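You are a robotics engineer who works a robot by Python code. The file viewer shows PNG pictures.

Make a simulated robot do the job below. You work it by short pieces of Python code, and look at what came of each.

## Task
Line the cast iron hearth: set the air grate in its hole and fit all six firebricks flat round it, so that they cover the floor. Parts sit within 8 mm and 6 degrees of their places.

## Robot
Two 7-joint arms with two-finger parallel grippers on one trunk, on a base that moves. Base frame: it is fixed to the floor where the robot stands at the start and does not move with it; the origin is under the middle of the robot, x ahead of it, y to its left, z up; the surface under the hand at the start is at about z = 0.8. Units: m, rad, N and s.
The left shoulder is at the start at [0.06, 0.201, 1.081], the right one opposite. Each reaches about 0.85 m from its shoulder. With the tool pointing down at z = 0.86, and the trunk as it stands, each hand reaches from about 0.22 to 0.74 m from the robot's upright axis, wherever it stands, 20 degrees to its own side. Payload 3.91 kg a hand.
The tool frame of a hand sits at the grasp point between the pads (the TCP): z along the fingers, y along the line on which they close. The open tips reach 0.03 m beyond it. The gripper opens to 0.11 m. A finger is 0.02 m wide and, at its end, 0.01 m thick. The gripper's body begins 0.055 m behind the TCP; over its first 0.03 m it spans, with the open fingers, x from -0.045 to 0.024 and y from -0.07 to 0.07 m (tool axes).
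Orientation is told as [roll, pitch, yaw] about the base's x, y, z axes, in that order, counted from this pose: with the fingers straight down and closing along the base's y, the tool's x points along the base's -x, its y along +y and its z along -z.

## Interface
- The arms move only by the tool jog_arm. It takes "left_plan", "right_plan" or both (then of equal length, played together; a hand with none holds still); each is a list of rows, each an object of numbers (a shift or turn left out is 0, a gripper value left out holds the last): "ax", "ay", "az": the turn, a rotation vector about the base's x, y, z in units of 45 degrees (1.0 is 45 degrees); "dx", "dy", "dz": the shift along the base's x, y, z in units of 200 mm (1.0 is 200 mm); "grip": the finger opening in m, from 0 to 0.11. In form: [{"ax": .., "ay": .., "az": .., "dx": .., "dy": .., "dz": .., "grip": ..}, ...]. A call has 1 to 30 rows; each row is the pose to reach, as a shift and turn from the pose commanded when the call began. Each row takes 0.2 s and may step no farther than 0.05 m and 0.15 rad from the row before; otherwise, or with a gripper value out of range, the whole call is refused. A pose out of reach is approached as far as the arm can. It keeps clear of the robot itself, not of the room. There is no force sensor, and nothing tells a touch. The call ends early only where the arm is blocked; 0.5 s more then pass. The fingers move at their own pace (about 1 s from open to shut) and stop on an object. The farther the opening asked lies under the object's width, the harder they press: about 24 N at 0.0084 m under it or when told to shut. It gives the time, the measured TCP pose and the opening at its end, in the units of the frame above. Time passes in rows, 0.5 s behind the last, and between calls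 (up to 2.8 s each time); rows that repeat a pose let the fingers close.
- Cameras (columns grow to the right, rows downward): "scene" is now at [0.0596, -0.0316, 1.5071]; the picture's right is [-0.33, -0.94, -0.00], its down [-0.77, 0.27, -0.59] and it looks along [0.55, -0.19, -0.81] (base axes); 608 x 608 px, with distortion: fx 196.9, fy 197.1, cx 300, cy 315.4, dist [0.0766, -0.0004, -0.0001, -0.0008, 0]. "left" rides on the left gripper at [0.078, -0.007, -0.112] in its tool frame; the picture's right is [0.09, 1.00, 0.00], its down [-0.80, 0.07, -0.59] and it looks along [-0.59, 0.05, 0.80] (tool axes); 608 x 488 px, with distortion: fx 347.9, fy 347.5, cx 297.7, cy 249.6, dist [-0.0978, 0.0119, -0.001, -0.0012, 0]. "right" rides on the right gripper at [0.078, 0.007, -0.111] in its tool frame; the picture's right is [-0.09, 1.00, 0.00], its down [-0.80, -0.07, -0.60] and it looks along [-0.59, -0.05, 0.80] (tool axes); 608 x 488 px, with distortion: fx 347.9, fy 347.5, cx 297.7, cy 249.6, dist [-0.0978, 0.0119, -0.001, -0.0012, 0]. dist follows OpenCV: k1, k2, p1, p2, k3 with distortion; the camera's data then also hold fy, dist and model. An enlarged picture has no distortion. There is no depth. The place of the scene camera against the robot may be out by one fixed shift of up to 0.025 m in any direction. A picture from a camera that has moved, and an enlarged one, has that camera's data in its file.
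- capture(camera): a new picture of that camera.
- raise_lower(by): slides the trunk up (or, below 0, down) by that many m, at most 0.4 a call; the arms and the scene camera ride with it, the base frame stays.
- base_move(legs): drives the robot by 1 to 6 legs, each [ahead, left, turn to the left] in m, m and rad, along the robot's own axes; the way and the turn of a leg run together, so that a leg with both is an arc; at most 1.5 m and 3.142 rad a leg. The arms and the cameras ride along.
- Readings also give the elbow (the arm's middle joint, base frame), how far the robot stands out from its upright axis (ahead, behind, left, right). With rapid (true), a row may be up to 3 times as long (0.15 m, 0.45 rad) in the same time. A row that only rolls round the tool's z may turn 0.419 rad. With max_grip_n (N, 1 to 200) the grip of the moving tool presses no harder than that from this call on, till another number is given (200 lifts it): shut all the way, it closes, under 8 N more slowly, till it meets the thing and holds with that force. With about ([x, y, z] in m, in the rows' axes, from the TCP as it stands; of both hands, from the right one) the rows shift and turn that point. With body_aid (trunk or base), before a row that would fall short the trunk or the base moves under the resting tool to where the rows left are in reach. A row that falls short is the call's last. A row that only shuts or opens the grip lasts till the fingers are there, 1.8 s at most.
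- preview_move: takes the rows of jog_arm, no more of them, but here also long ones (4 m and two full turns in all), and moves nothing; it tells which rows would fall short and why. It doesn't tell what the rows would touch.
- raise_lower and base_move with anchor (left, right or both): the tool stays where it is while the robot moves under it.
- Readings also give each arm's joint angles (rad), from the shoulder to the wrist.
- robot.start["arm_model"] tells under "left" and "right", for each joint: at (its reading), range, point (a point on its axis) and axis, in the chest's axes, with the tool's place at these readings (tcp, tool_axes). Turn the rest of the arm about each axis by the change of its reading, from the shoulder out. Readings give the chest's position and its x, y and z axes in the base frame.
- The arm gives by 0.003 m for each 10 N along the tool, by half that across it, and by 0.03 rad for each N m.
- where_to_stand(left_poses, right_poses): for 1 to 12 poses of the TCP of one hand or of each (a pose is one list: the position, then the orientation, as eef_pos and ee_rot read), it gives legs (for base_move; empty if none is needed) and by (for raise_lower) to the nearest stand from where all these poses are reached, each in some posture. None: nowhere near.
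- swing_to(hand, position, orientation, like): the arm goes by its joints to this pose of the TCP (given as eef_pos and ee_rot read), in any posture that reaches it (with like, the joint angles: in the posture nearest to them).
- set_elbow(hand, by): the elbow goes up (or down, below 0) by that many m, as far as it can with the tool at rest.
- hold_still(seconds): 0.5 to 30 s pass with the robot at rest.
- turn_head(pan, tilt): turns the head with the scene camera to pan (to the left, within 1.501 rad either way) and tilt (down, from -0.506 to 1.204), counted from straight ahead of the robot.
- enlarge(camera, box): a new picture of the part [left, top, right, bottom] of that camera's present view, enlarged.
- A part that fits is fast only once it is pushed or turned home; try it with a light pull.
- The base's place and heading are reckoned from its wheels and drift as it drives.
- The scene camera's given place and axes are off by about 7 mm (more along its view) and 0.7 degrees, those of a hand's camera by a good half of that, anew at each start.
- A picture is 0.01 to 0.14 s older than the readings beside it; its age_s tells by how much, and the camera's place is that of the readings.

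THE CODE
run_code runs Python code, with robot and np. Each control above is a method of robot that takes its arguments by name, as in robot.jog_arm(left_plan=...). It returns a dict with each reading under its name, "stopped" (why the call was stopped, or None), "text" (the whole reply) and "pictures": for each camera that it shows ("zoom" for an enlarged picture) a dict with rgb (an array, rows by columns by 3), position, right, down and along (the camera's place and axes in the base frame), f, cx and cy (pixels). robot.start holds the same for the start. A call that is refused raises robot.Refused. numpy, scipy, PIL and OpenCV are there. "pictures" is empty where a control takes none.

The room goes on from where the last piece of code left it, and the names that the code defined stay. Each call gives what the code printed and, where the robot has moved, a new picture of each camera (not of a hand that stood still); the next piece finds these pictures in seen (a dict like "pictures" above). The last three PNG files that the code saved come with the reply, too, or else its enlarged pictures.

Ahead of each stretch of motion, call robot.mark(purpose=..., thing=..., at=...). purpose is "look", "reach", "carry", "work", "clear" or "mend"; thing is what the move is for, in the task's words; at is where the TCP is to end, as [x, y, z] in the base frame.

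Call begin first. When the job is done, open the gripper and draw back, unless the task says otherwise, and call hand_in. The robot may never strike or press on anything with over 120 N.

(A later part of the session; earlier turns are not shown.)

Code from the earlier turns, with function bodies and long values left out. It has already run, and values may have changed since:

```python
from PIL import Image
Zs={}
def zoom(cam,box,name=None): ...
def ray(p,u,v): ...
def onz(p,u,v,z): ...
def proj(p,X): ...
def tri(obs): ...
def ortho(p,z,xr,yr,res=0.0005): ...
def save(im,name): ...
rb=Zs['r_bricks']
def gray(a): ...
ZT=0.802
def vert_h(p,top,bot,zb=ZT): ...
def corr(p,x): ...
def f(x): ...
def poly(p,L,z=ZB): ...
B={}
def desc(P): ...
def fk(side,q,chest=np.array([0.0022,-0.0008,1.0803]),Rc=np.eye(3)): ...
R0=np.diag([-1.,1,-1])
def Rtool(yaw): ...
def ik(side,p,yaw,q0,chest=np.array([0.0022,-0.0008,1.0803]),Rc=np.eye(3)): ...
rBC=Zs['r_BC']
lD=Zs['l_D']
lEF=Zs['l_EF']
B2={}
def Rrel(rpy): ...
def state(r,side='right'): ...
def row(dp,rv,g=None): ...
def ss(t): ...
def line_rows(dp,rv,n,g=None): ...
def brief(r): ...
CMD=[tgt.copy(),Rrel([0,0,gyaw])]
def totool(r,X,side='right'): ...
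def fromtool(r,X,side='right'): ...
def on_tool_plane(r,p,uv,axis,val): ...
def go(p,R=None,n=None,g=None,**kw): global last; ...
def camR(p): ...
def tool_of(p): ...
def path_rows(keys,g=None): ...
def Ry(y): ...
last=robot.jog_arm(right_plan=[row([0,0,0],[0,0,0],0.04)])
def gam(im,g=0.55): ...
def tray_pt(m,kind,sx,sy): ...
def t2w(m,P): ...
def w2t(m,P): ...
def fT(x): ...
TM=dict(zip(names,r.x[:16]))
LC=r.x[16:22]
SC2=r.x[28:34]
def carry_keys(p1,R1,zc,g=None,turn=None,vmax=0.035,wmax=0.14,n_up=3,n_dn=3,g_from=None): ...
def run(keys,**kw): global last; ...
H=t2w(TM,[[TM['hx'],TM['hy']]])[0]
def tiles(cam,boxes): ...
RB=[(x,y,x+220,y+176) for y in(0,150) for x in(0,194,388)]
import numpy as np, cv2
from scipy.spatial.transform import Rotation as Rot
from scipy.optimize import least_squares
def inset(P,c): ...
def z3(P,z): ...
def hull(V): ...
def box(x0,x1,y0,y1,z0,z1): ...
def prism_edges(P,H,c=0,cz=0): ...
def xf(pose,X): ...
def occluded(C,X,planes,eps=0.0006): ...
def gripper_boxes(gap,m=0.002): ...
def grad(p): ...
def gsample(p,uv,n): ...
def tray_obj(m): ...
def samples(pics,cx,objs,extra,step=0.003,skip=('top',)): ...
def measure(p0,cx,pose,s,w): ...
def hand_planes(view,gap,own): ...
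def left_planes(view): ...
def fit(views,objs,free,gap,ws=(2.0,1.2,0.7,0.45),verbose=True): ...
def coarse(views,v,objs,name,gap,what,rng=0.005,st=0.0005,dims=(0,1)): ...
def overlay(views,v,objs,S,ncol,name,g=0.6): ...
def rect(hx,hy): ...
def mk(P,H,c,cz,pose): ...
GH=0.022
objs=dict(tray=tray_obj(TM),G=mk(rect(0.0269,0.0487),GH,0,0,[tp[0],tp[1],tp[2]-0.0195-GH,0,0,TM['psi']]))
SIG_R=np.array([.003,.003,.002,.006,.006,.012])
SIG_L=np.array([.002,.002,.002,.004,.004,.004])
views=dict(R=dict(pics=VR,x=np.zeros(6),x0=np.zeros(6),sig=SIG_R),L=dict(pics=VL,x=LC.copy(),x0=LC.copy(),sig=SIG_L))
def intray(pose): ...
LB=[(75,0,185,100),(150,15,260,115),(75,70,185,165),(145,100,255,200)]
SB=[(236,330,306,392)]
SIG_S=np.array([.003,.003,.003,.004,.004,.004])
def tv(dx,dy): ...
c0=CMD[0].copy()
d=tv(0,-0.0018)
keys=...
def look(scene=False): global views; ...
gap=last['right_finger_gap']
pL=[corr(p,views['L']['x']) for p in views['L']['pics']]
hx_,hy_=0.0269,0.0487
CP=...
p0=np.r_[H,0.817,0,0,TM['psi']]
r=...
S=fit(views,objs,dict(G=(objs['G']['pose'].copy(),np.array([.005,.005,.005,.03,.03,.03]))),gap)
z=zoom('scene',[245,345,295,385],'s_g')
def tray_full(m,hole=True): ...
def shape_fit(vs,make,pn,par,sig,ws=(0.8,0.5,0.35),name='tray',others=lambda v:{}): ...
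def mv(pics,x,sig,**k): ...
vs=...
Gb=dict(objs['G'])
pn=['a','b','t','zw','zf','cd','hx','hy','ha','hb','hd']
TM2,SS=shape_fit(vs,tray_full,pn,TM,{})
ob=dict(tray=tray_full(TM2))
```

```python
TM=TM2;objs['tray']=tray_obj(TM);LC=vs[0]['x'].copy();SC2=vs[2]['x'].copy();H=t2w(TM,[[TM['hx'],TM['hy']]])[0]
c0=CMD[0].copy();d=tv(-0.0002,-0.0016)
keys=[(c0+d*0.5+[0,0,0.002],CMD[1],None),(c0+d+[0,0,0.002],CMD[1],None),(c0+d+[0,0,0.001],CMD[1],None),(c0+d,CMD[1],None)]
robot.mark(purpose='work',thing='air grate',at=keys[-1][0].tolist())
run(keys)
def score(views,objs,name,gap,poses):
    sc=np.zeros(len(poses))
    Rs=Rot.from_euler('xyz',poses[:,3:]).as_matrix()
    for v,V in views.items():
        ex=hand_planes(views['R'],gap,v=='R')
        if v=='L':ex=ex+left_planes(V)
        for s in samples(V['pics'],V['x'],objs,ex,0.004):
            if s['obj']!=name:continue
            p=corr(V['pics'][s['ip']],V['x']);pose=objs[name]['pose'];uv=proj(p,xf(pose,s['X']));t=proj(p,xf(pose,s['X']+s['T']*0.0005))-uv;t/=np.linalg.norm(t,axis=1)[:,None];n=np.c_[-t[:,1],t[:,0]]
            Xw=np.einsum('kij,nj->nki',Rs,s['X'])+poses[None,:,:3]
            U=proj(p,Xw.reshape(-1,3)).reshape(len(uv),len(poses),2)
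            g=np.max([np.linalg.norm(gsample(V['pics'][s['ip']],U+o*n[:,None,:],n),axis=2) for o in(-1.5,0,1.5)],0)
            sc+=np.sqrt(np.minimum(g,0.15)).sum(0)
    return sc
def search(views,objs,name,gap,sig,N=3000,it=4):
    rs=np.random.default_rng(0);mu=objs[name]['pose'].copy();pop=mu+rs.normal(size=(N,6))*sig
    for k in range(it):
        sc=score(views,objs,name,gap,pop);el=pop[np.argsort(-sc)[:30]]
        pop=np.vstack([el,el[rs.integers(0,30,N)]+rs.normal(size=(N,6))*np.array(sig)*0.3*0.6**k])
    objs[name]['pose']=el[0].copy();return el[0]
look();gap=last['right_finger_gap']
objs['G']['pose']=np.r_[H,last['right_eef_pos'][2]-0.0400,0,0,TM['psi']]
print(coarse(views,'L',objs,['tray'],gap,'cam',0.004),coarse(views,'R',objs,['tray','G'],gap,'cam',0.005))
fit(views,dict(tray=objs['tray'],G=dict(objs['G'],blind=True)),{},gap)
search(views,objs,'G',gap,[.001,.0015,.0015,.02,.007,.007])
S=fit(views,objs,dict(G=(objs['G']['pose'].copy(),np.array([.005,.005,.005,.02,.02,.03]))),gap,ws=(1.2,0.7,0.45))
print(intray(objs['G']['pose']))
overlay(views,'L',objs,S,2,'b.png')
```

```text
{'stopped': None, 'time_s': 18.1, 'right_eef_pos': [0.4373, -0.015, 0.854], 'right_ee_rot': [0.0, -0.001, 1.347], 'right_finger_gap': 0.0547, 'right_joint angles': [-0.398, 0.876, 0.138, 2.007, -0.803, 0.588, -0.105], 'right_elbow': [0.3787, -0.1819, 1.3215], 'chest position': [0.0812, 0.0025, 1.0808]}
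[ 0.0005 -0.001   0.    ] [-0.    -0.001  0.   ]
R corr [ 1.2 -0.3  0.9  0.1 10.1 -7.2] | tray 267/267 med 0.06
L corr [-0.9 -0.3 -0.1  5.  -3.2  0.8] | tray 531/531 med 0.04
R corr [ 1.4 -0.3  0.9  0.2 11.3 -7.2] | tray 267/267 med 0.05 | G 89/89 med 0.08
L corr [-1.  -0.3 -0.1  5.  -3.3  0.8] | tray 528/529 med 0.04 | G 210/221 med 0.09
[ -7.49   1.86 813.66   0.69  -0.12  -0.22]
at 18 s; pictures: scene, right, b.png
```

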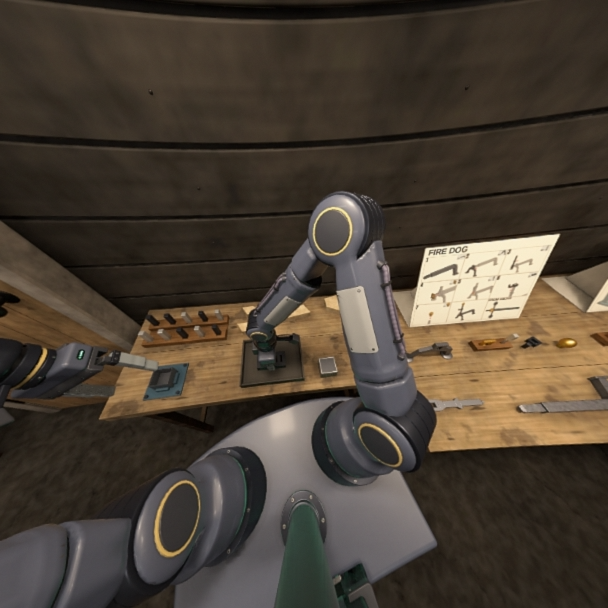

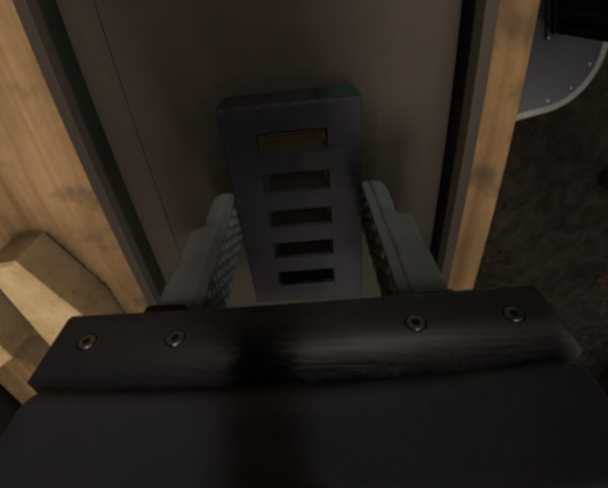

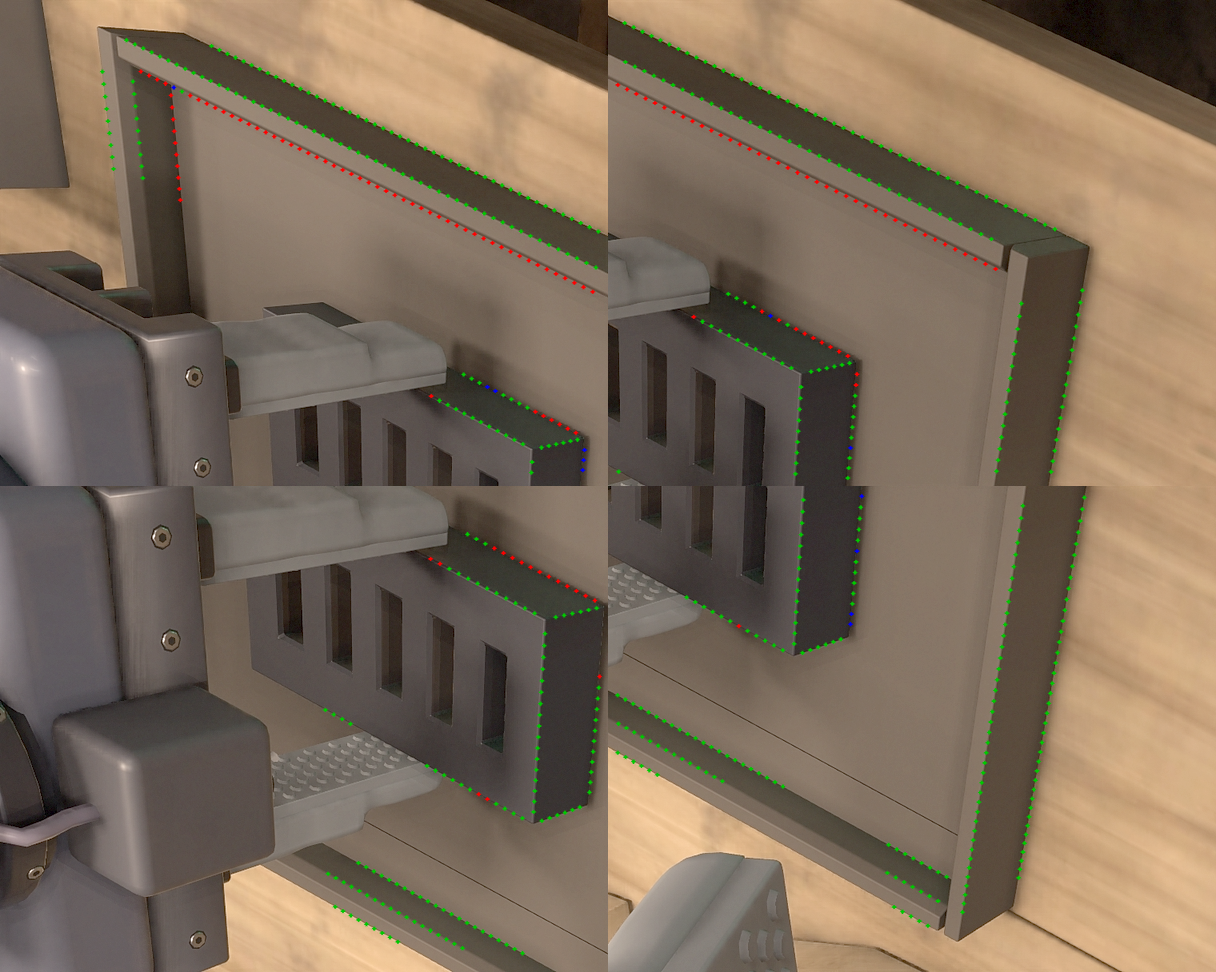

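```python
sv=tiles('scene',[(236,330,306,392),(262,335,312,385),(236,340,286,390)])
views['S']=dict(pics=sv,x=SC2.copy(),x0=SC2.copy(),sig=SIG_S)
_gb=gripper_boxes
def gripper_boxes(gap,m=0.002):
    f,b=_gb(gap,m)
    return f,[box(-0.047,0.027,-0.075,0.075,-0.10,-0.05),box(-0.04,0.04,-0.04,0.04,-0.26,-0.1),box(0.065,0.105,-0.014,0.027,-0.145,-0.10),box(0.03,0.08,-0.005,0.018,-0.145,-0.12)]
print(coarse(views,'S',objs,['tray'],gap,'cam',0.005))
S=fit(views,objs,dict(G=(objs['G']['pose'].copy(),np.array([.005,.005,.005,.02,.02,.03]))),gap,ws=(1.2,0.7,0.45))
print(intray(objs['G']['pose']))
overlay(views,'S',objs,S,3,'a.png')
```

```text
[-0.0005  0.0005  0.    ]
R corr [ 1.4 -0.1  0.9  0.1 11.2 -7.2] | tray 268/268 med 0.05 | G 89/89 med 0.05
L corr [-1.  -0.3 -0.   5.2 -3.2  0.9] | tray 527/528 med 0.05 | G 210/221 med 0.09
S corr [  2.6   1.1 -17.3  12.5   6.1  10.1] | tray 764/765 med 0.06 | G 87/87 med 0.08
[ -7.52   2.07 813.89   0.71  -0.21  -0.14]
at 18 s; pictures: a.png
```

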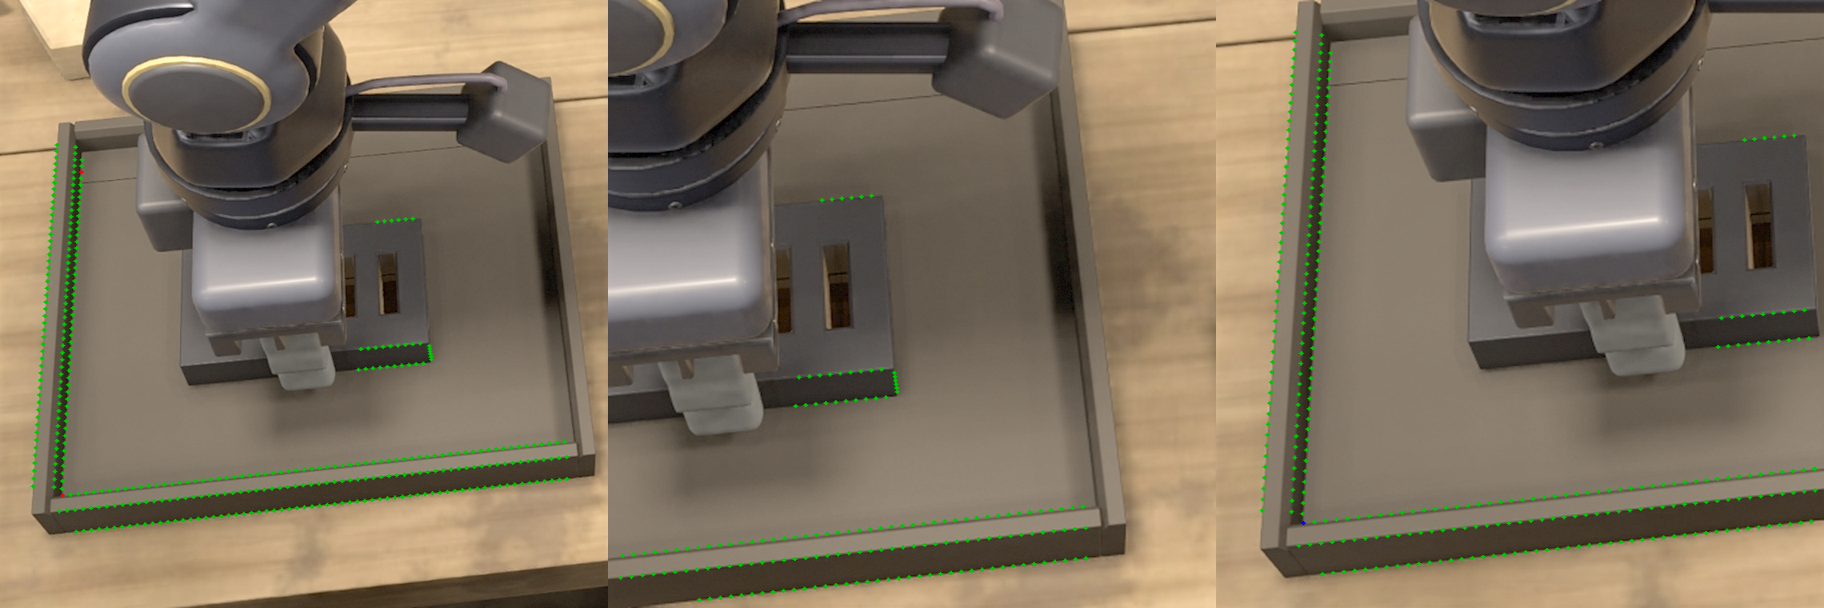

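```python
import inspect
def samples(pics,cx,objs,extra,step=0.003,skip=('top',)):
    out=[];planes=[hull(xf(o['pose'],V)) for o in objs.values() for V in o['V']]
    for ip,p0 in enumerate(pics):
        p=corr(p0,cx);C=p['position'];Hh,Ww=p['rgb'].shape[:2]
        for name,o in objs.items():
            if o.get('blind'):continue
            R=Rot.from_euler('xyz',o['pose'][3:]);XL=[];TL=[];ID=[]
            for ie,(a,b,n1,n2,tag) in enumerate(o['E']):
                if tag in o.get('skip',skip):continue
                L=np.linalg.norm(b-a);k=int((L-0.004)/step)+1
                if k<1 or L<0.005:continue
                s=(0.002+(L-0.004)*(np.arange(k)+.5)/k)/L;X=a+np.outer(s,b-a);Xw=xf(o['pose'],X)
                vd=C-Xw;vd/=np.linalg.norm(vd,axis=1)[:,None];c1=vd@R.apply(n1);c2=vd@R.apply(n2)
                ok=np.maximum(c1,c2)>0.05
                if tag in('bot','floor'):ok=c1>0.12
                if tag=='mid':ok&=((c1<0.015)|(c1>0.06))&(c2>0.1)
                if tag=='top':ok=(c1>0.05)&((c2<0.02)|o.get('topall',False))
                XL.append(X[ok]);TL.append(np.tile((b-a)/L,(ok.sum(),1)));ID.append(np.full(ok.sum(),ie))
            X=np.vstack(XL);T=np.vstack(TL);ID=np.concatenate(ID)
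            if not len(X):continue
            Xw=xf(o['pose'],X);uv=proj(p,Xw)
            ok=(uv[:,0]>8)&(uv[:,0]<Ww-8)&(uv[:,1]>8)&(uv[:,1]<Hh-8)&((Xw-C)@p['along']>0.02)
            ok&=~occluded(C,Xw,planes+extra)
            if ok.sum():out.append(dict(ip=ip,obj=name,X=X[ok],T=T[ok],id=ID[ok]))
    return out
S=fit(views,objs,dict(G=(objs['G']['pose'].copy(),np.array([.005,.005,.005,.02,.02,.03]))),gap,ws=(1.5,1.0,0.7,0.45))
print(intray(objs['G']['pose']))
overlay(views,'S',objs,S,3,'a.png')
# brick shapes
BH=0.030;BC=0.002
def brick_make(n):
    def make(m):
        P=np.array([[m['x%d'%i],m['y%d'%i]] for i in range(n)])
        o=mk(P,m['H'],m['c'],m['cz'],[0,0,m['z0'],0,0,0]);o['skip']=();o['topall']=m.get('topall',False);return o
    return make
def bpar(P,**k):
    m=dict(H=BH,c=BC,cz=BC,z0=ZT);m.update(k)
    for i,(x,y) in enumerate(P):m['x%d'%i]=x;m['y%d'%i]=y
    return m
def bpoly(m,n):return np.array([[m['x%d'%i],m['y%d'%i]] for i in range(n)])
FIX=np.full(6,1e-6);SH={}
ims=[]
for k,P,pic in[('A',B['A_r'],rb),('B',B2['B'],rBC),('C',B2['C'],rBC),('D',B2['D'],lD),('E',B2['E'],lEF),('F',B2['F'],lEF)]:
    n=len(P);V=mv([pic],np.zeros(6),FIX)
    if k=='D':
        pp,R=np.array([0.5239,0.0417,1.0752]),Rrel([0.001,0.005,0.001])
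        V['others']=dict(f=dict(blind=True,pose=np.zeros(6),V=[Vv@(R.as_matrix()@R0).T+pp for Vv in gripper_boxes(0.11,0.005)[0]]))
    pn=[a+str(i) for i in range(n) for a in'xy']+['H']
    m,SS=shape_fit([V],brick_make(n),pn,bpar(P),{'H':0.001},ws=(1.2,0.8,0.5),name='b')
    SH[k]=bpoly(m,n);print(k,round(m['H']*1000,2),desc(SH[k]))
    overlay({'X':V},'X',dict(b=brick_make(n)(m)),{'X':SS[0]},1,'t.png',g=1.0);ims.append(np.array(Image.open('t.png')))
save(np.vstack([np.hstack(ims[:3]),np.hstack(ims[3:])]),'b.png')
```

```text
R corr [ 0.9  0.4  0.8 -0.4  7.8 -7.2] | tray 267/267 med 0.06 | G 88/88 med 0.05
L corr [-1.  -0.3  0.   5.3 -3.2  0.9] | tray 527/528 med 0.04 | G 211/221 med 0.10
S corr [  3.7   1.2 -19.   12.8   6.7  10.3] | tray 827/828 med 0.06 | G 87/87 med 0.09
[ -7.73   2.43 814.12   0.88  -0.16  -0.17]
[0. 0. 0. 0. 0. 0.] 129 0.069 0.12
A 28.79 ('L', array([ 57. ,  54.3,  53.7,  19.1, 118.4]), 'A', array([ 67.4, 112.7, 141. , 129.9,  89. ]), 'area', 4948)
[-0.  0. -0.  0.  0.  0.] 102 0.037 0.05
B 29.04 ('L', array([52.8, 57.9, 33.7, 73.1, 65. ]), 'A', array([ 59.5, 157.3, 112.6,  90.1, 120.6]), 'area', 4425)
[-0.  0.  0.  0.  0.  0.] 72 0.048 0.03
C 28.84 ('L', array([89.7, 56.7, 45. , 65. ]), 'A', array([ 58.8,  78.7, 101.3, 121.2]), 'area', 3742)
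[0. 0. 0. 0. 0. 0.] 124 0.047 0.06
D 29.09 ('L', array([128.8,  49.1,  54.3,  56.4,  34.9]), 'A', array([ 87.5,  69.2, 109.3, 171.7, 102.3]), 'area', 5079)
[ 0.  0.  0.  0. -0.  0.] 132 0.043 0.07
E 29.61 ('L', array([ 43.2,  51.4,  49.9,  21.7, 116.6]), 'A', array([ 64.9, 115.1, 159.7, 110.4,  89.9]), 'area', 3788)
[-0.  0.  0.  0.  0.  0.] 116 0.027 0.03
F 29.2 ('L', array([43.7, 59. , 50.9, 45.9]), 'A', array([ 64.8, 115.3,  51.2, 128.6]), 'area', 2077)
at 18 s; pictures: a.png, t.png, b.png
```

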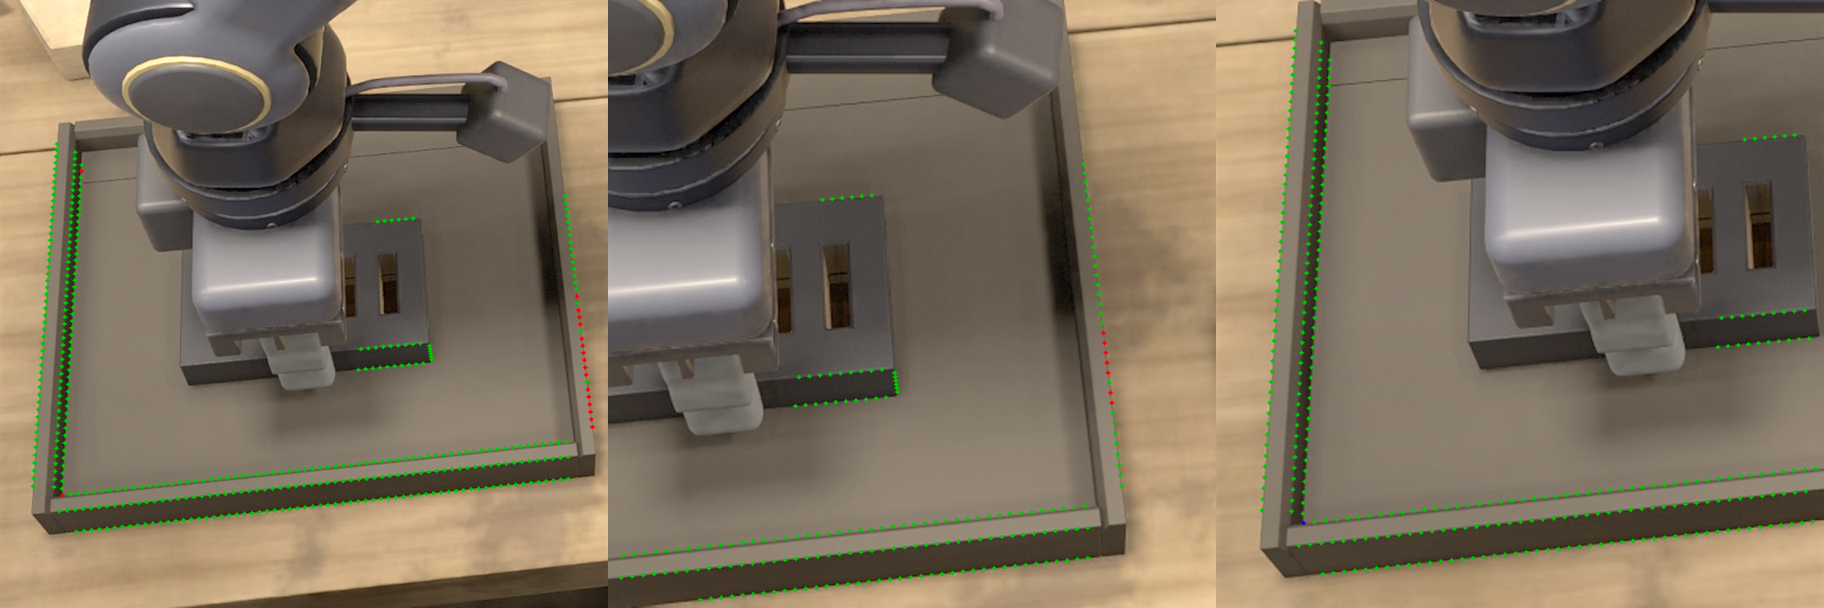

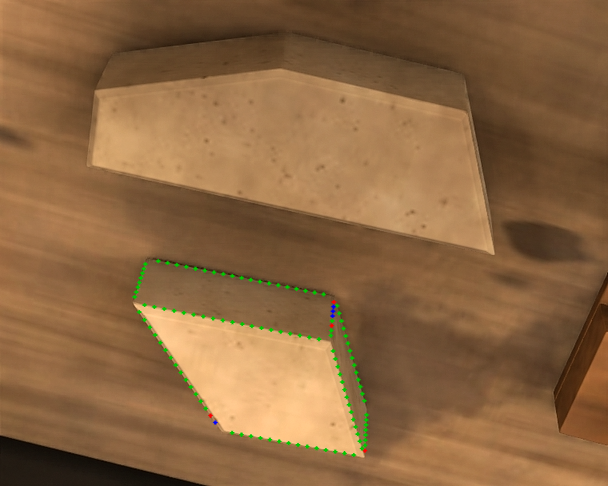

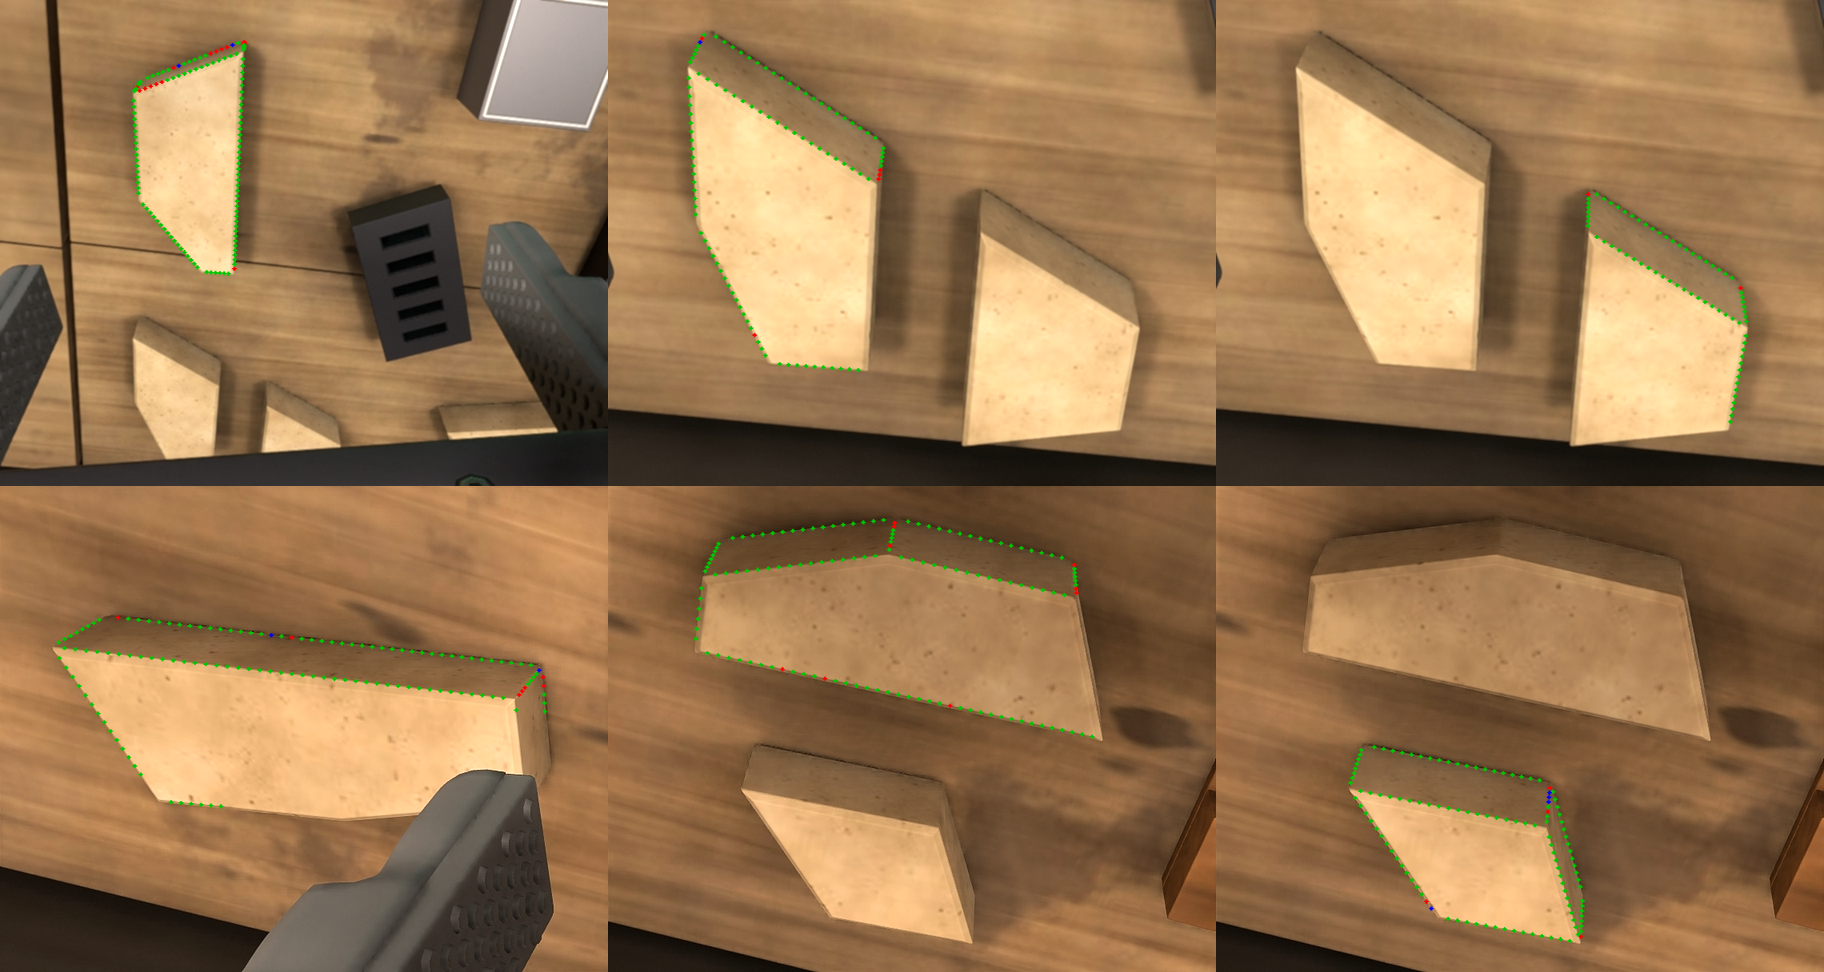

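```python
def rot2(a):return np.array([[np.cos(a),-np.sin(a)],[np.sin(a),np.cos(a)]])
def centroid(P):
    x,y=P.T;x1,y1=np.roll(x,-1),np.roll(y,-1);c=x*y1-x1*y;return np.array([((x+x1)*c).sum(),((y+y1)*c).sum()])/(3*c.sum())
OUT=dict(A=(4,0.),B=(3,np.pi/2),C=(0,np.pi/2),D=(0,np.pi),E=(4,-np.pi/2),F=(1,-np.pi/2))
INN=dict(A=1,B=0,C=2,D=2,E=1,F=3)
def local(k,P):
    i,hd=OUT[k];d=P[(i+1)%len(P)]-P[i];a=np.arctan2(d[1],d[0])-hd;c=centroid(P)
    return (P-c)@rot2(a),np.r_[c,a]
LOC={};WP={}
for k in SH:LOC[k],WP[k]=local(k,SH[k])
def sep(P,Q):
    best=-1
    for A_,B_ in((P,Q),(Q,P)):
        d=np.roll(A_,-1,0)-A_;n=np.c_[d[:,1],-d[:,0]]/np.linalg.norm(d,axis=1)[:,None]
        best=max(best,((B_[None]-A_[:,None])*n[:,None]).sum(2).min(1).max())
    return best
def placed(k,q):return LOC[k]@rot2(q[2]).T+q[:2]
def wallgaps(P):return np.array([TM['b']-P[:,0].max(),TM['b']+P[:,0].min(),TM['a']-P[:,1].max(),TM['a']+P[:,1].min()])
GQ=np.array([-0.0076,0.0024,0.]);GP=rect(0.0270,0.0488)
def gpoly():return GP@rot2(GQ[2]).T+GQ[:2]
NB=[('A','B'),('B','C'),('C','D'),('D','E'),('E','F'),('F','A')]
def gaps(Q):
    P={k:placed(k,q) for k,q in Q.items()};g={}
    for k in P:
        for nm,v in zip(('far','near','left','right'),wallgaps(P[k])):
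            if v<0.006:g[k+'-'+nm]=v
        g[k+'-G']=sep(P[k],gpoly())
    for a,b in NB:
        if a in P and b in P:g[a+b]=sep(P[a],P[b])
    return g
a_,b_=TM['a'],TM['b']
Q={}
for k,(vi,c) in dict(A=(4,(-b_+.001,-a_+.001)),B=(3,(b_-.001,-a_+.001)),D=(0,(b_-.001,a_-.001)),E=(4,(-b_+.001,a_-.001)),C=(0,(b_-.001,-0.0245)),F=(1,(-b_+.001,-0.0195))).items():
    Q[k]=np.r_[np.array(c)-LOC[k][vi],0]
from scipy.optimize import minimize
def layout(Q,freek,k_=2500):
    def cost(x):
        q=dict(Q)
        for i,k in enumerate(freek):q[k]=np.r_[x[2*i:2*i+2]/1000,Q[k][2]]
        return np.log(sum(np.exp(-k_*v) for v in gaps(q).values()))
    r=minimize(cost,np.concatenate([Q[k][:2]*1000 for k in freek]),method='BFGS');q=dict(Q)
    for i,k in enumerate(freek):q[k]=np.r_[r.x[2*i:2*i+2]/1000,Q[k][2]]
    return q
Q=layout(Q,list('ABCDEF'))
def pg(Q):print({k:float(round(v*1000,1)) for k,v in gaps(Q).items()})
pg(Q)
for k in Q:print(k,(Q[k]*1000).round(1),WP[k][:2].round(4),np.degrees(WP[k][2]).round(1),(placed(k,Q[k])*1000).round(1).tolist())
def draw(Q,extra=[],name='c.png'):
    im=np.full((760,960,3),255,np.uint8);f=lambda P:np.int32(np.c_[480-P[:,1]*4200,380-P[:,0]*4200])
    cv2.polylines(im,[f(rect(b_,a_))],True,(0,0,0),1);cv2.fillPoly(im,[f(gpoly())],(90,90,90))
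    for k in Q:
        cv2.fillPoly(im,[f(placed(k,Q[k]))],(230,190,120));cv2.putText(im,k,tuple(int(v) for v in f(Q[k][None,:2])[0]),0,1,(0,0,0),2)
    for P in extra:cv2.polylines(im,[f(P)],True,(0,0,255),1)
    save(im,name)
draw(Q)
```

```text
{'A-near': 0.4, 'A-right': 0.2, 'A-G': 0.4, 'B-far': 0.4, 'B-right': 0.9, 'B-G': 0.7, 'D-far': 1.3, 'D-left': 0.5, 'D-G': 2.4, 'E-near': 0.8, 'E-left': 1.7, 'E-G': 2.0, 'C-far': 0.5, 'C-G': 1.1, 'F-near': 1.1, 'F-G': 1.2, 'AB': 0.3, 'BC': 0.5, 'CD': 0.5, 'DE': 0.9, 'EF': 1.2, 'FA': 1.1}
A [-16.4 -76.5   0. ] [ 0.3912 -0.3679] 171.3 [[42.3, -99.6], [20.4, -47.0], [-33.9, -46.8], [-75.8, -80.5], [-76.1, -99.6]]
B [ 49.  -49.9   0. ] [ 0.5555 -0.4043] 79.1 [[20.2, 7.2], [20.1, -45.5], [42.5, -99.0], [76.2, -98.9], [76.2, -25.8]]
D [12.1 78.6  0. ] [ 0.6136 -0.157 ] -271.9 [[75.3, 99.4], [-53.5, 99.4], [-36.1, 53.5], [18.1, 54.9], [73.7, 64.6]]
E [-58.3  40.2   0. ] [0.604  0.0197] 171.4 [[-75.7, -18.4], [-36.6, -0.1], [-36.6, 51.3], [-54.0, 98.1], [-75.7, 98.1]]
C [51.3 24.6  0. ] [ 0.6099 -0.3272] -99.2 [[76.0, -25.2], [76.0, 64.5], [20.5, 53.4], [20.5, 8.4]]
F [-56.5 -37.2   0. ] [0.6801 0.0094] -8.1 [[-35.9, -1.1], [-75.5, -19.8], [-75.5, -78.8], [-35.8, -46.9]]
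at 18 s; pictures: c.png
```

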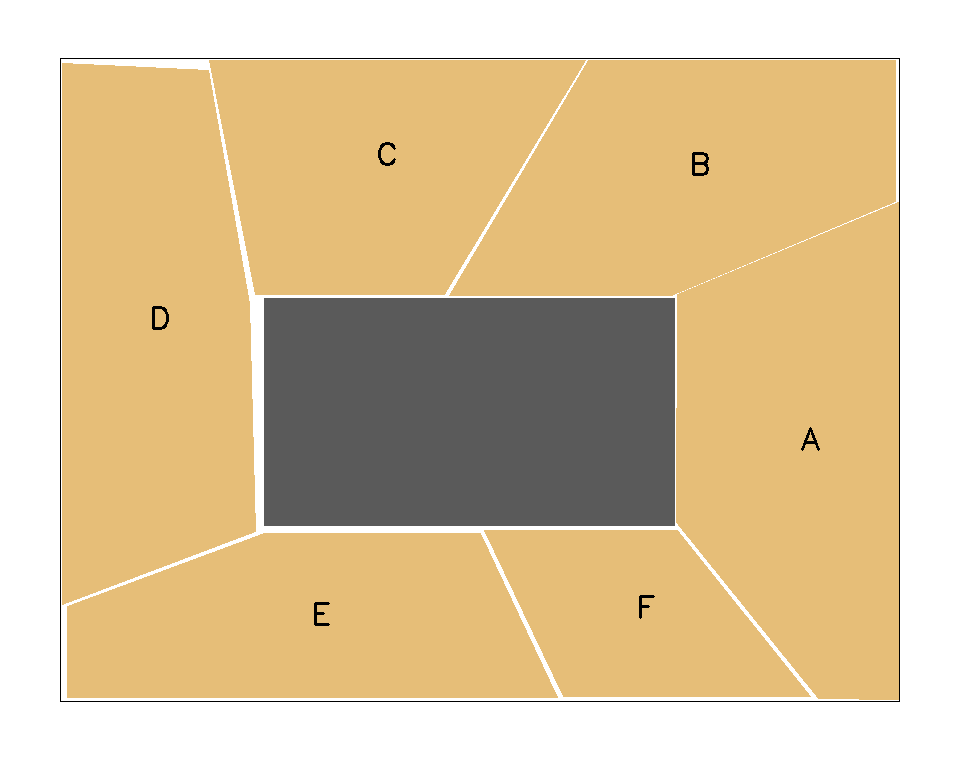

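```python
def tipcheck(v='L',name='c.png',g=None,idx=None):
    tp,tR=tool_of(corr(views['R']['pics'][0],views['R']['x']));Rm=tR.as_matrix()@R0;h=(g or last['right_finger_gap'])/2+0.0007
    ims=[]
    for p0 in views[v]['pics']:
        im=gam(p0['rgb']).copy();p=corr(p0,views[v]['x'])
        for s in(1,-1):
            X=np.array([[.01,s*h,0],[.01,s*h,.03],[-.01,s*h,.03],[-.01,s*h,0]])@Rm.T+tp
            cv2.polylines(im,[np.int32(proj(p,X)*8)],False,(255,0,0),1,cv2.LINE_AA,3)
        ims.append(im)
    save(np.hstack([ims[i] for i in(idx or range(len(ims)))]),name);print('tool',tp.round(4),tR.as_euler('xyz').round(4),'cmd',CMD[0].round(4),CMD[1].as_euler('xyz').round(4))
tipcheck(idx=[0,2])
robot.mark(purpose='clear',thing='air grate',at=CMD[0].tolist())
last=robot.jog_arm(right_plan=[row([0,0,0],[0,0,0],0.072)]);brief(last)
look();gap=last['right_finger_gap']
views['S']=dict(pics=tiles('scene',[(236,330,306,392)]),x=SC2.copy(),x0=SC2.copy(),sig=SIG_S)
print(coarse(views,'L',objs,['tray'],gap,'cam',0.004),coarse(views,'R',objs,['tray','G'],gap,'cam',0.005),coarse(views,'S',objs,['tray'],gap,'cam',0.005))
S=fit(views,objs,dict(G=(objs['G']['pose'].copy(),np.array([.005,.005,.005,.02,.02,.03]))),gap)
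print(intray(objs['G']['pose']))
overlay(views,'L',objs,S,2,'b.png')
```

```text
tool [ 0.4377 -0.0138  0.855 ] [0.0078 0.0025 1.3471] cmd [ 0.4382 -0.0155  0.8525] [ 0.0018 -0.0078  1.3485]
{'stopped': None, 'time_s': 19.1, 'right_eef_pos': [0.437, -0.0144, 0.8528], 'right_ee_rot': [-0.002, -0.008, 1.347], 'right_finger_gap': 0.0717, 'right_joint angles': [-0.398, 0.878, 0.133, 2.014, -0.808, 0.572, -0.101], 'right_elbow': [0.3787, -0.1819, 1.3215], 'chest position': [0.0809, 0.0023, 1.0809]}
[ 0.0005 -0.001   0.    ] [-0.      0.0005  0.    ] [-0.0005  0.0005  0.    ]
R corr [ 1.3 -0.8  0.  -3.4 10.9 -7.1] | tray 233/233 med 0.06 | G 113/113 med 0.05
L corr [-1.2 -0.3  0.1  5.3 -3.1  0.8] | tray 520/520 med 0.04 | G 256/256 med 0.09
S corr [  2.8   2.8 -19.5  10.9   5.4   9.4] | tray 380/381 med 0.04 | G 29/29 med 0.20
[ -7.23   1.38 812.31  -0.37  -0.33  -0.18]
at 19 s; pictures: scene, right, c.png, b.png
```

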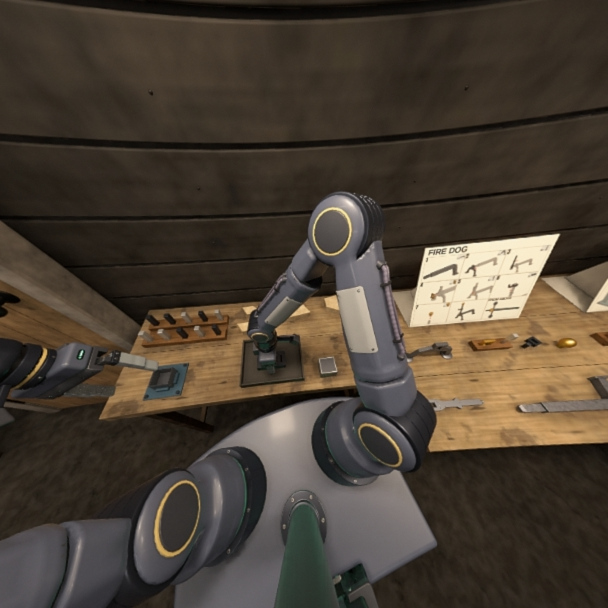

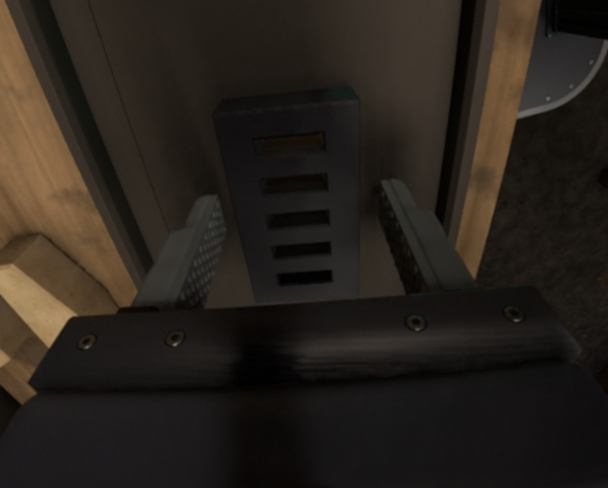

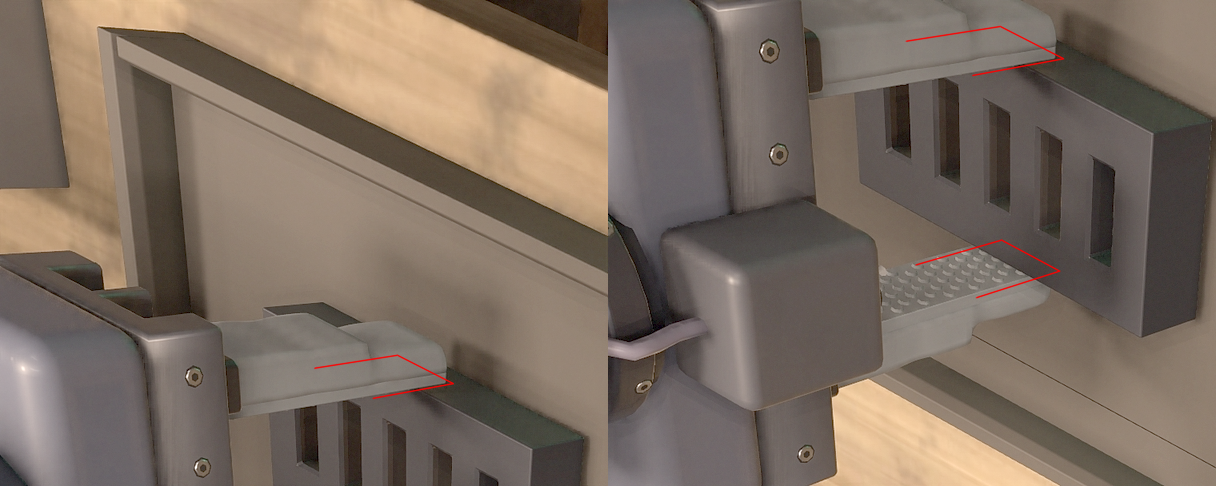

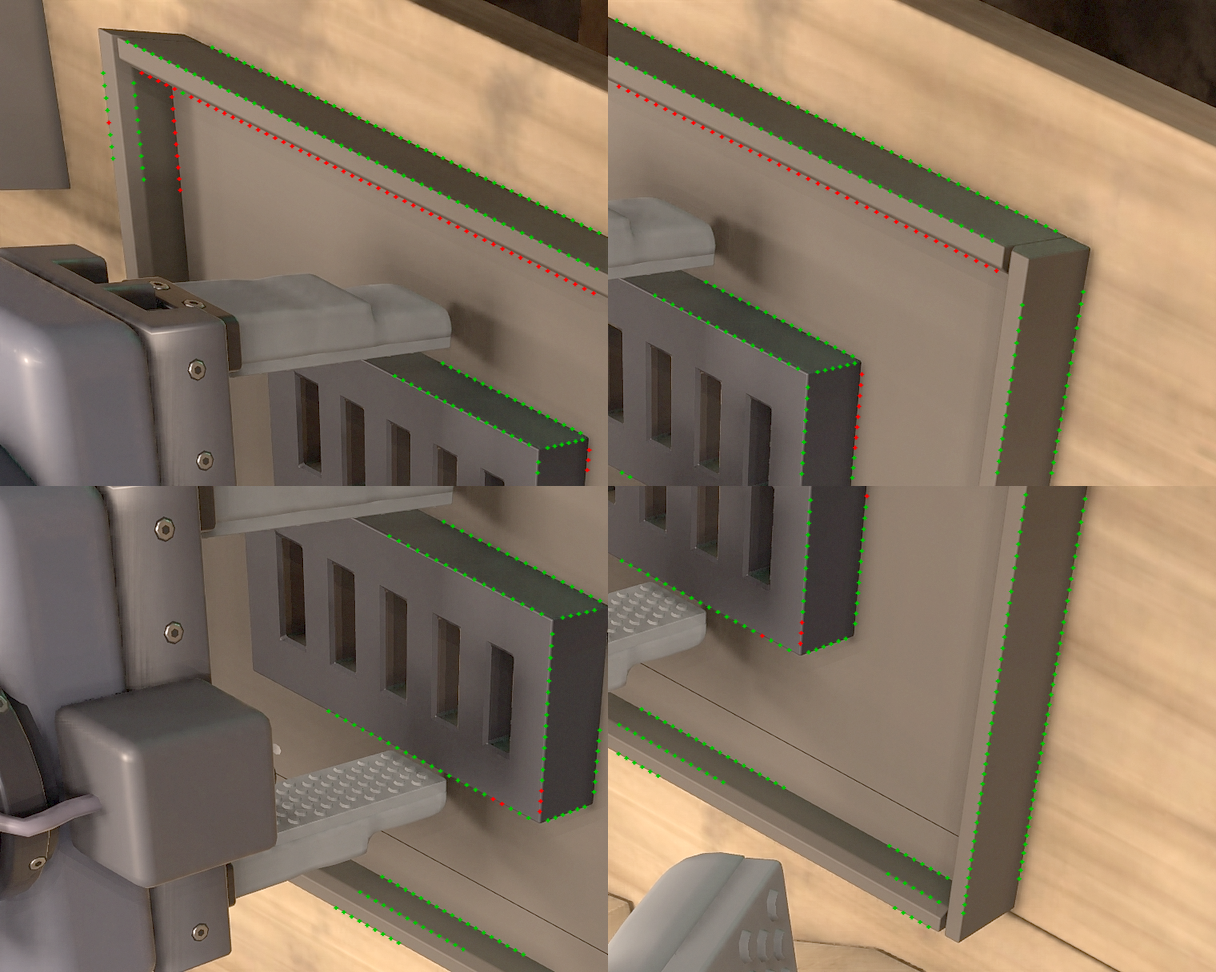

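```python
GRASP=dict(A=('X',-0.0164),B=('Y',-0.034),C=('Y',0.0246),D=('X',0.006),E=('Y',0.038),F=('Y',-0.0335))
def grasp_local(k):
    P=LOC[k];io=OUT[k][0];ii=INN[k];n=len(P);ax_,val=GRASP[k]
    mid=(P[io]+P[(io+1)%n]+P[ii]+P[(ii+1)%n])/4
    if ax_=='X':return np.array([val-Q[k][0],mid[1]]),abs((P[io]+P[(io+1)%n]-P[ii]-P[(ii+1)%n])[1])/2
    return np.array([mid[0],val-Q[k][1]]),abs((P[io]+P[(io+1)%n]-P[ii]-P[(ii+1)%n])[0])/2
# tool yaw relative to the brick's (tray aligned) frame
REL=dict(A=np.pi,B=-np.pi/2,C=np.pi/2,D=0.,E=np.pi/2,F=np.pi/2)
def wrap(a):return (a+np.pi)%(2*np.pi)-np.pi
def pick_pose(k):
    g,w=grasp_local(k);return WP[k][:2]+rot2(WP[k][2])@g,wrap(WP[k][2]+REL[k]),w
for k in 'ABCDEF':
    p,y,w=pick_pose(k);print(k,p.round(4),np.degrees(y).round(1),round(w*1000,1),np.degrees(TM['psi']+REL[k]).round(1))
p,y,w=pick_pose('A')
keys=carry_keys([p[0]+0.0015,p[1],0.885],Ry(y),0.905,g=0.072,vmax=0.045)
print(len(keys),robot.preview_move(right_plan=path_rows(keys))['text'])
robot.mark(purpose='reach',thing='firebrick',at=[float(p[0]),float(p[1]),0.853])
run(keys)
```

```text
A [ 0.3907 -0.371 ] -8.7 52.7 167.2
B [ 0.5397 -0.4021] -10.9 56.0 -102.8
C [ 0.6104 -0.3241] -9.2 55.6 77.2
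D [ 0.6152 -0.1632] 88.1 45.2 -12.8
E [0.6023 0.0221] -98.6 39.1 77.2
F [0.6814 0.0129] 81.9 39.6 77.2
20 every row is in reach
{'stopped': None, 'time_s': 23.4, 'right_eef_pos': [0.391, -0.3715, 0.885], 'right_ee_rot': [-0.002, 0.002, -0.15], 'right_finger_gap': 0.0717, 'right_joint angles': [0.316, 0.347, -0.281, 2.176, -0.445, 0.478, -0.04], 'right_elbow': [0.2459, -0.3443, 1.3655], 'chest position': [0.0799, 0.0009, 1.0814]}
at 23 s; pictures: scene, right
```

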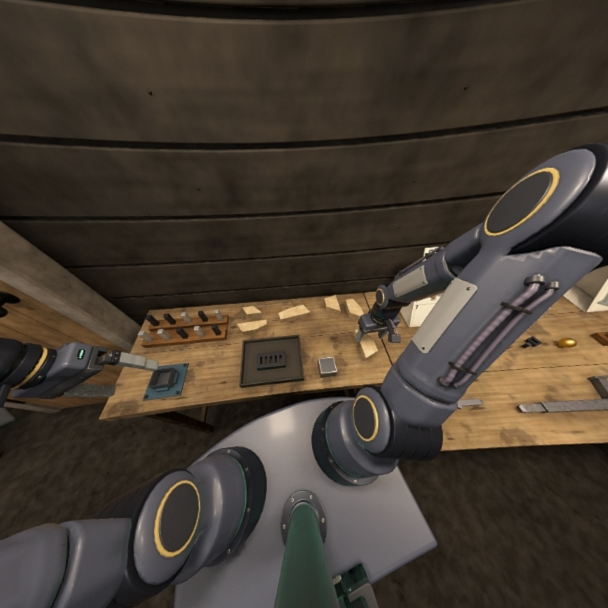

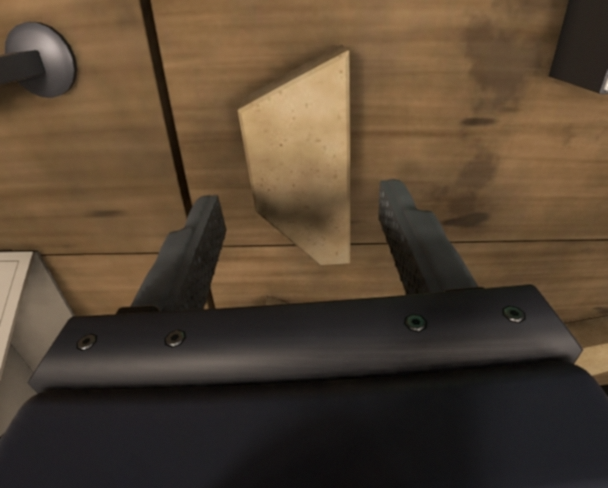

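```python
VLt=tiles('left',[(75,0,145,60),(135,20,205,80),(190,45,260,105),(75,50,145,110),(125,65,195,125),(180,95,250,155),(80,95,150,155),(175,140,245,200)])
VSt=tiles('scene',[(235,332,277,392),(265,330,310,388)])
def both(m):
    o=tray_obj(m);P=rect(m['gx'],m['gy'])@rot2(m['gq']).T+[m['gX'],m['gY']];E,V=prism_edges(P,m['GH'])
    dz=np.array([0,0,m['zf']]);o['E']=o['E']+[(a+dz,b+dz,n1,n2,t) for a,b,n1,n2,t in E];o['V']=o['V']+[v+dz for v in V];return o
par=dict(TM,gx=0.0269,gy=0.0487,gq=0.,gX=-0.0075,gY=0.0027,GH=0.0215)
vs2=[mv(VLt,LC,SIG_L),mv(VSt,SC2,SIG_S)]
for V in vs2:
    vv={'X':V};print(coarse(vv,'X',dict(tray=tray_obj(TM)),['tray'],0,'cam',0.004));fit(vv,dict(tray=tray_obj(TM)),{},0)
pn=['a','b','t','zw','zf','cd','gx','gy','gq','gX','gY','GH']
par2,SS=shape_fit(vs2,both,pn,par,{'gq':0.02,'a':0.0002},ws=(1.6,1.2,0.8,0.5))
print({k:float(round(v*1000,2)) for k,v in par2.items()})
o=both(par2)
for iv in range(2):
    D={}
    for s in SS[iv]:
        for i,e,w in zip(s['id'],s['e'],s['w']):
            if w>0:D.setdefault(int(i),[]).append(e)
    print(iv,{(i,o['E'][i][4]):float(np.median(v).round(2)) for i,v in sorted(D.items())})
overlay({'X':vs2[0]},'X',dict(tray=o),{'X':SS[0]},4,'a.png');overlay({'X':vs2[1]},'X',dict(tray=o),{'X':SS[1]},2,'b.png')
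VA=tiles('right',[(225,35,375,165),(225,150,375,280)])
save(np.hstack([p['rgb'] for p in VA]),'c.png')
```

```text
[ 0.0015 -0.0025  0.    ]
X corr [-1.2 -0.2 -1.   5.1 -2.1  1. ] | tray 697/697 med 0.06
[-0.0005  0.      0.    ]
X corr [  2.5   2.8 -18.2  10.7   5.7   9.4] | tray 782/782 med 0.04
[-1.2 -0.8 -1.2  5.5 -2.2  1.2] 951 0.058 0.01
[  2.2   2.5 -19.1  11.2   4.7   9.6] 997 0.052 0.02
{'x': 444.37, 'y': -18.42, 'psi': -222.7, 'a': 99.91, 'b': 76.61, 't': 6.89, 'zw': 829.31, 'zf': 813.57, 'cw': 1.94, 'cd': 3.77, 'hx': -7.55, 'hy': 3.02, 'ha': 40.08, 'hb': 18.21, 'hc': 1.53, 'hd': 1.57, 'gx': 26.95, 'gy': 48.71, 'gq': -0.59, 'gX': -7.64, 'gY': 2.23, 'GH': 21.42}
0 {(0, 'mid'): 0.04, (2, 'floor'): -0.09, (3, 'mid'): -0.0, (4, 'mid'): 0.05, (5, 'bot'): 0.0, (7, 'mid'): -0.13, (8, 'mid'): -0.03, (9, 'bot'): -0.0, (12, 'mid'): -0.06, (14, 'floor'): 0.13, (15, 'mid'): -0.03, (18, 'mid'): 0.1, (19, 'bot'): 0.07, (20, 'vert'): -0.34, (21, 'mid'): -0.05, (22, 'bot'): 0.02, (23, 'vert'): 0.07, (24, 'mid'): 0.1, (26, 'vert'): 0.1, (27, 'mid'): -0.03}
1 {(0, 'mid'): 0.06, (2, 'floor'): -0.06, (3, 'mid'): 0.04, (4, 'mid'): -0.04, (5, 'bot'): -0.01, (7, 'mid'): 0.08, (8, 'mid'): -0.04, (10, 'floor'): 0.14, (11, 'mid'): -0.02, (12, 'mid'): -0.03, (18, 'mid'): -0.1, (21, 'mid'): -0.52, (22, 'bot'): -0.0, (23, 'vert'): 0.05, (24, 'mid'): -0.06, (26, 'vert'): 0.15}
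at 23 s; pictures: b.png, c.png
```

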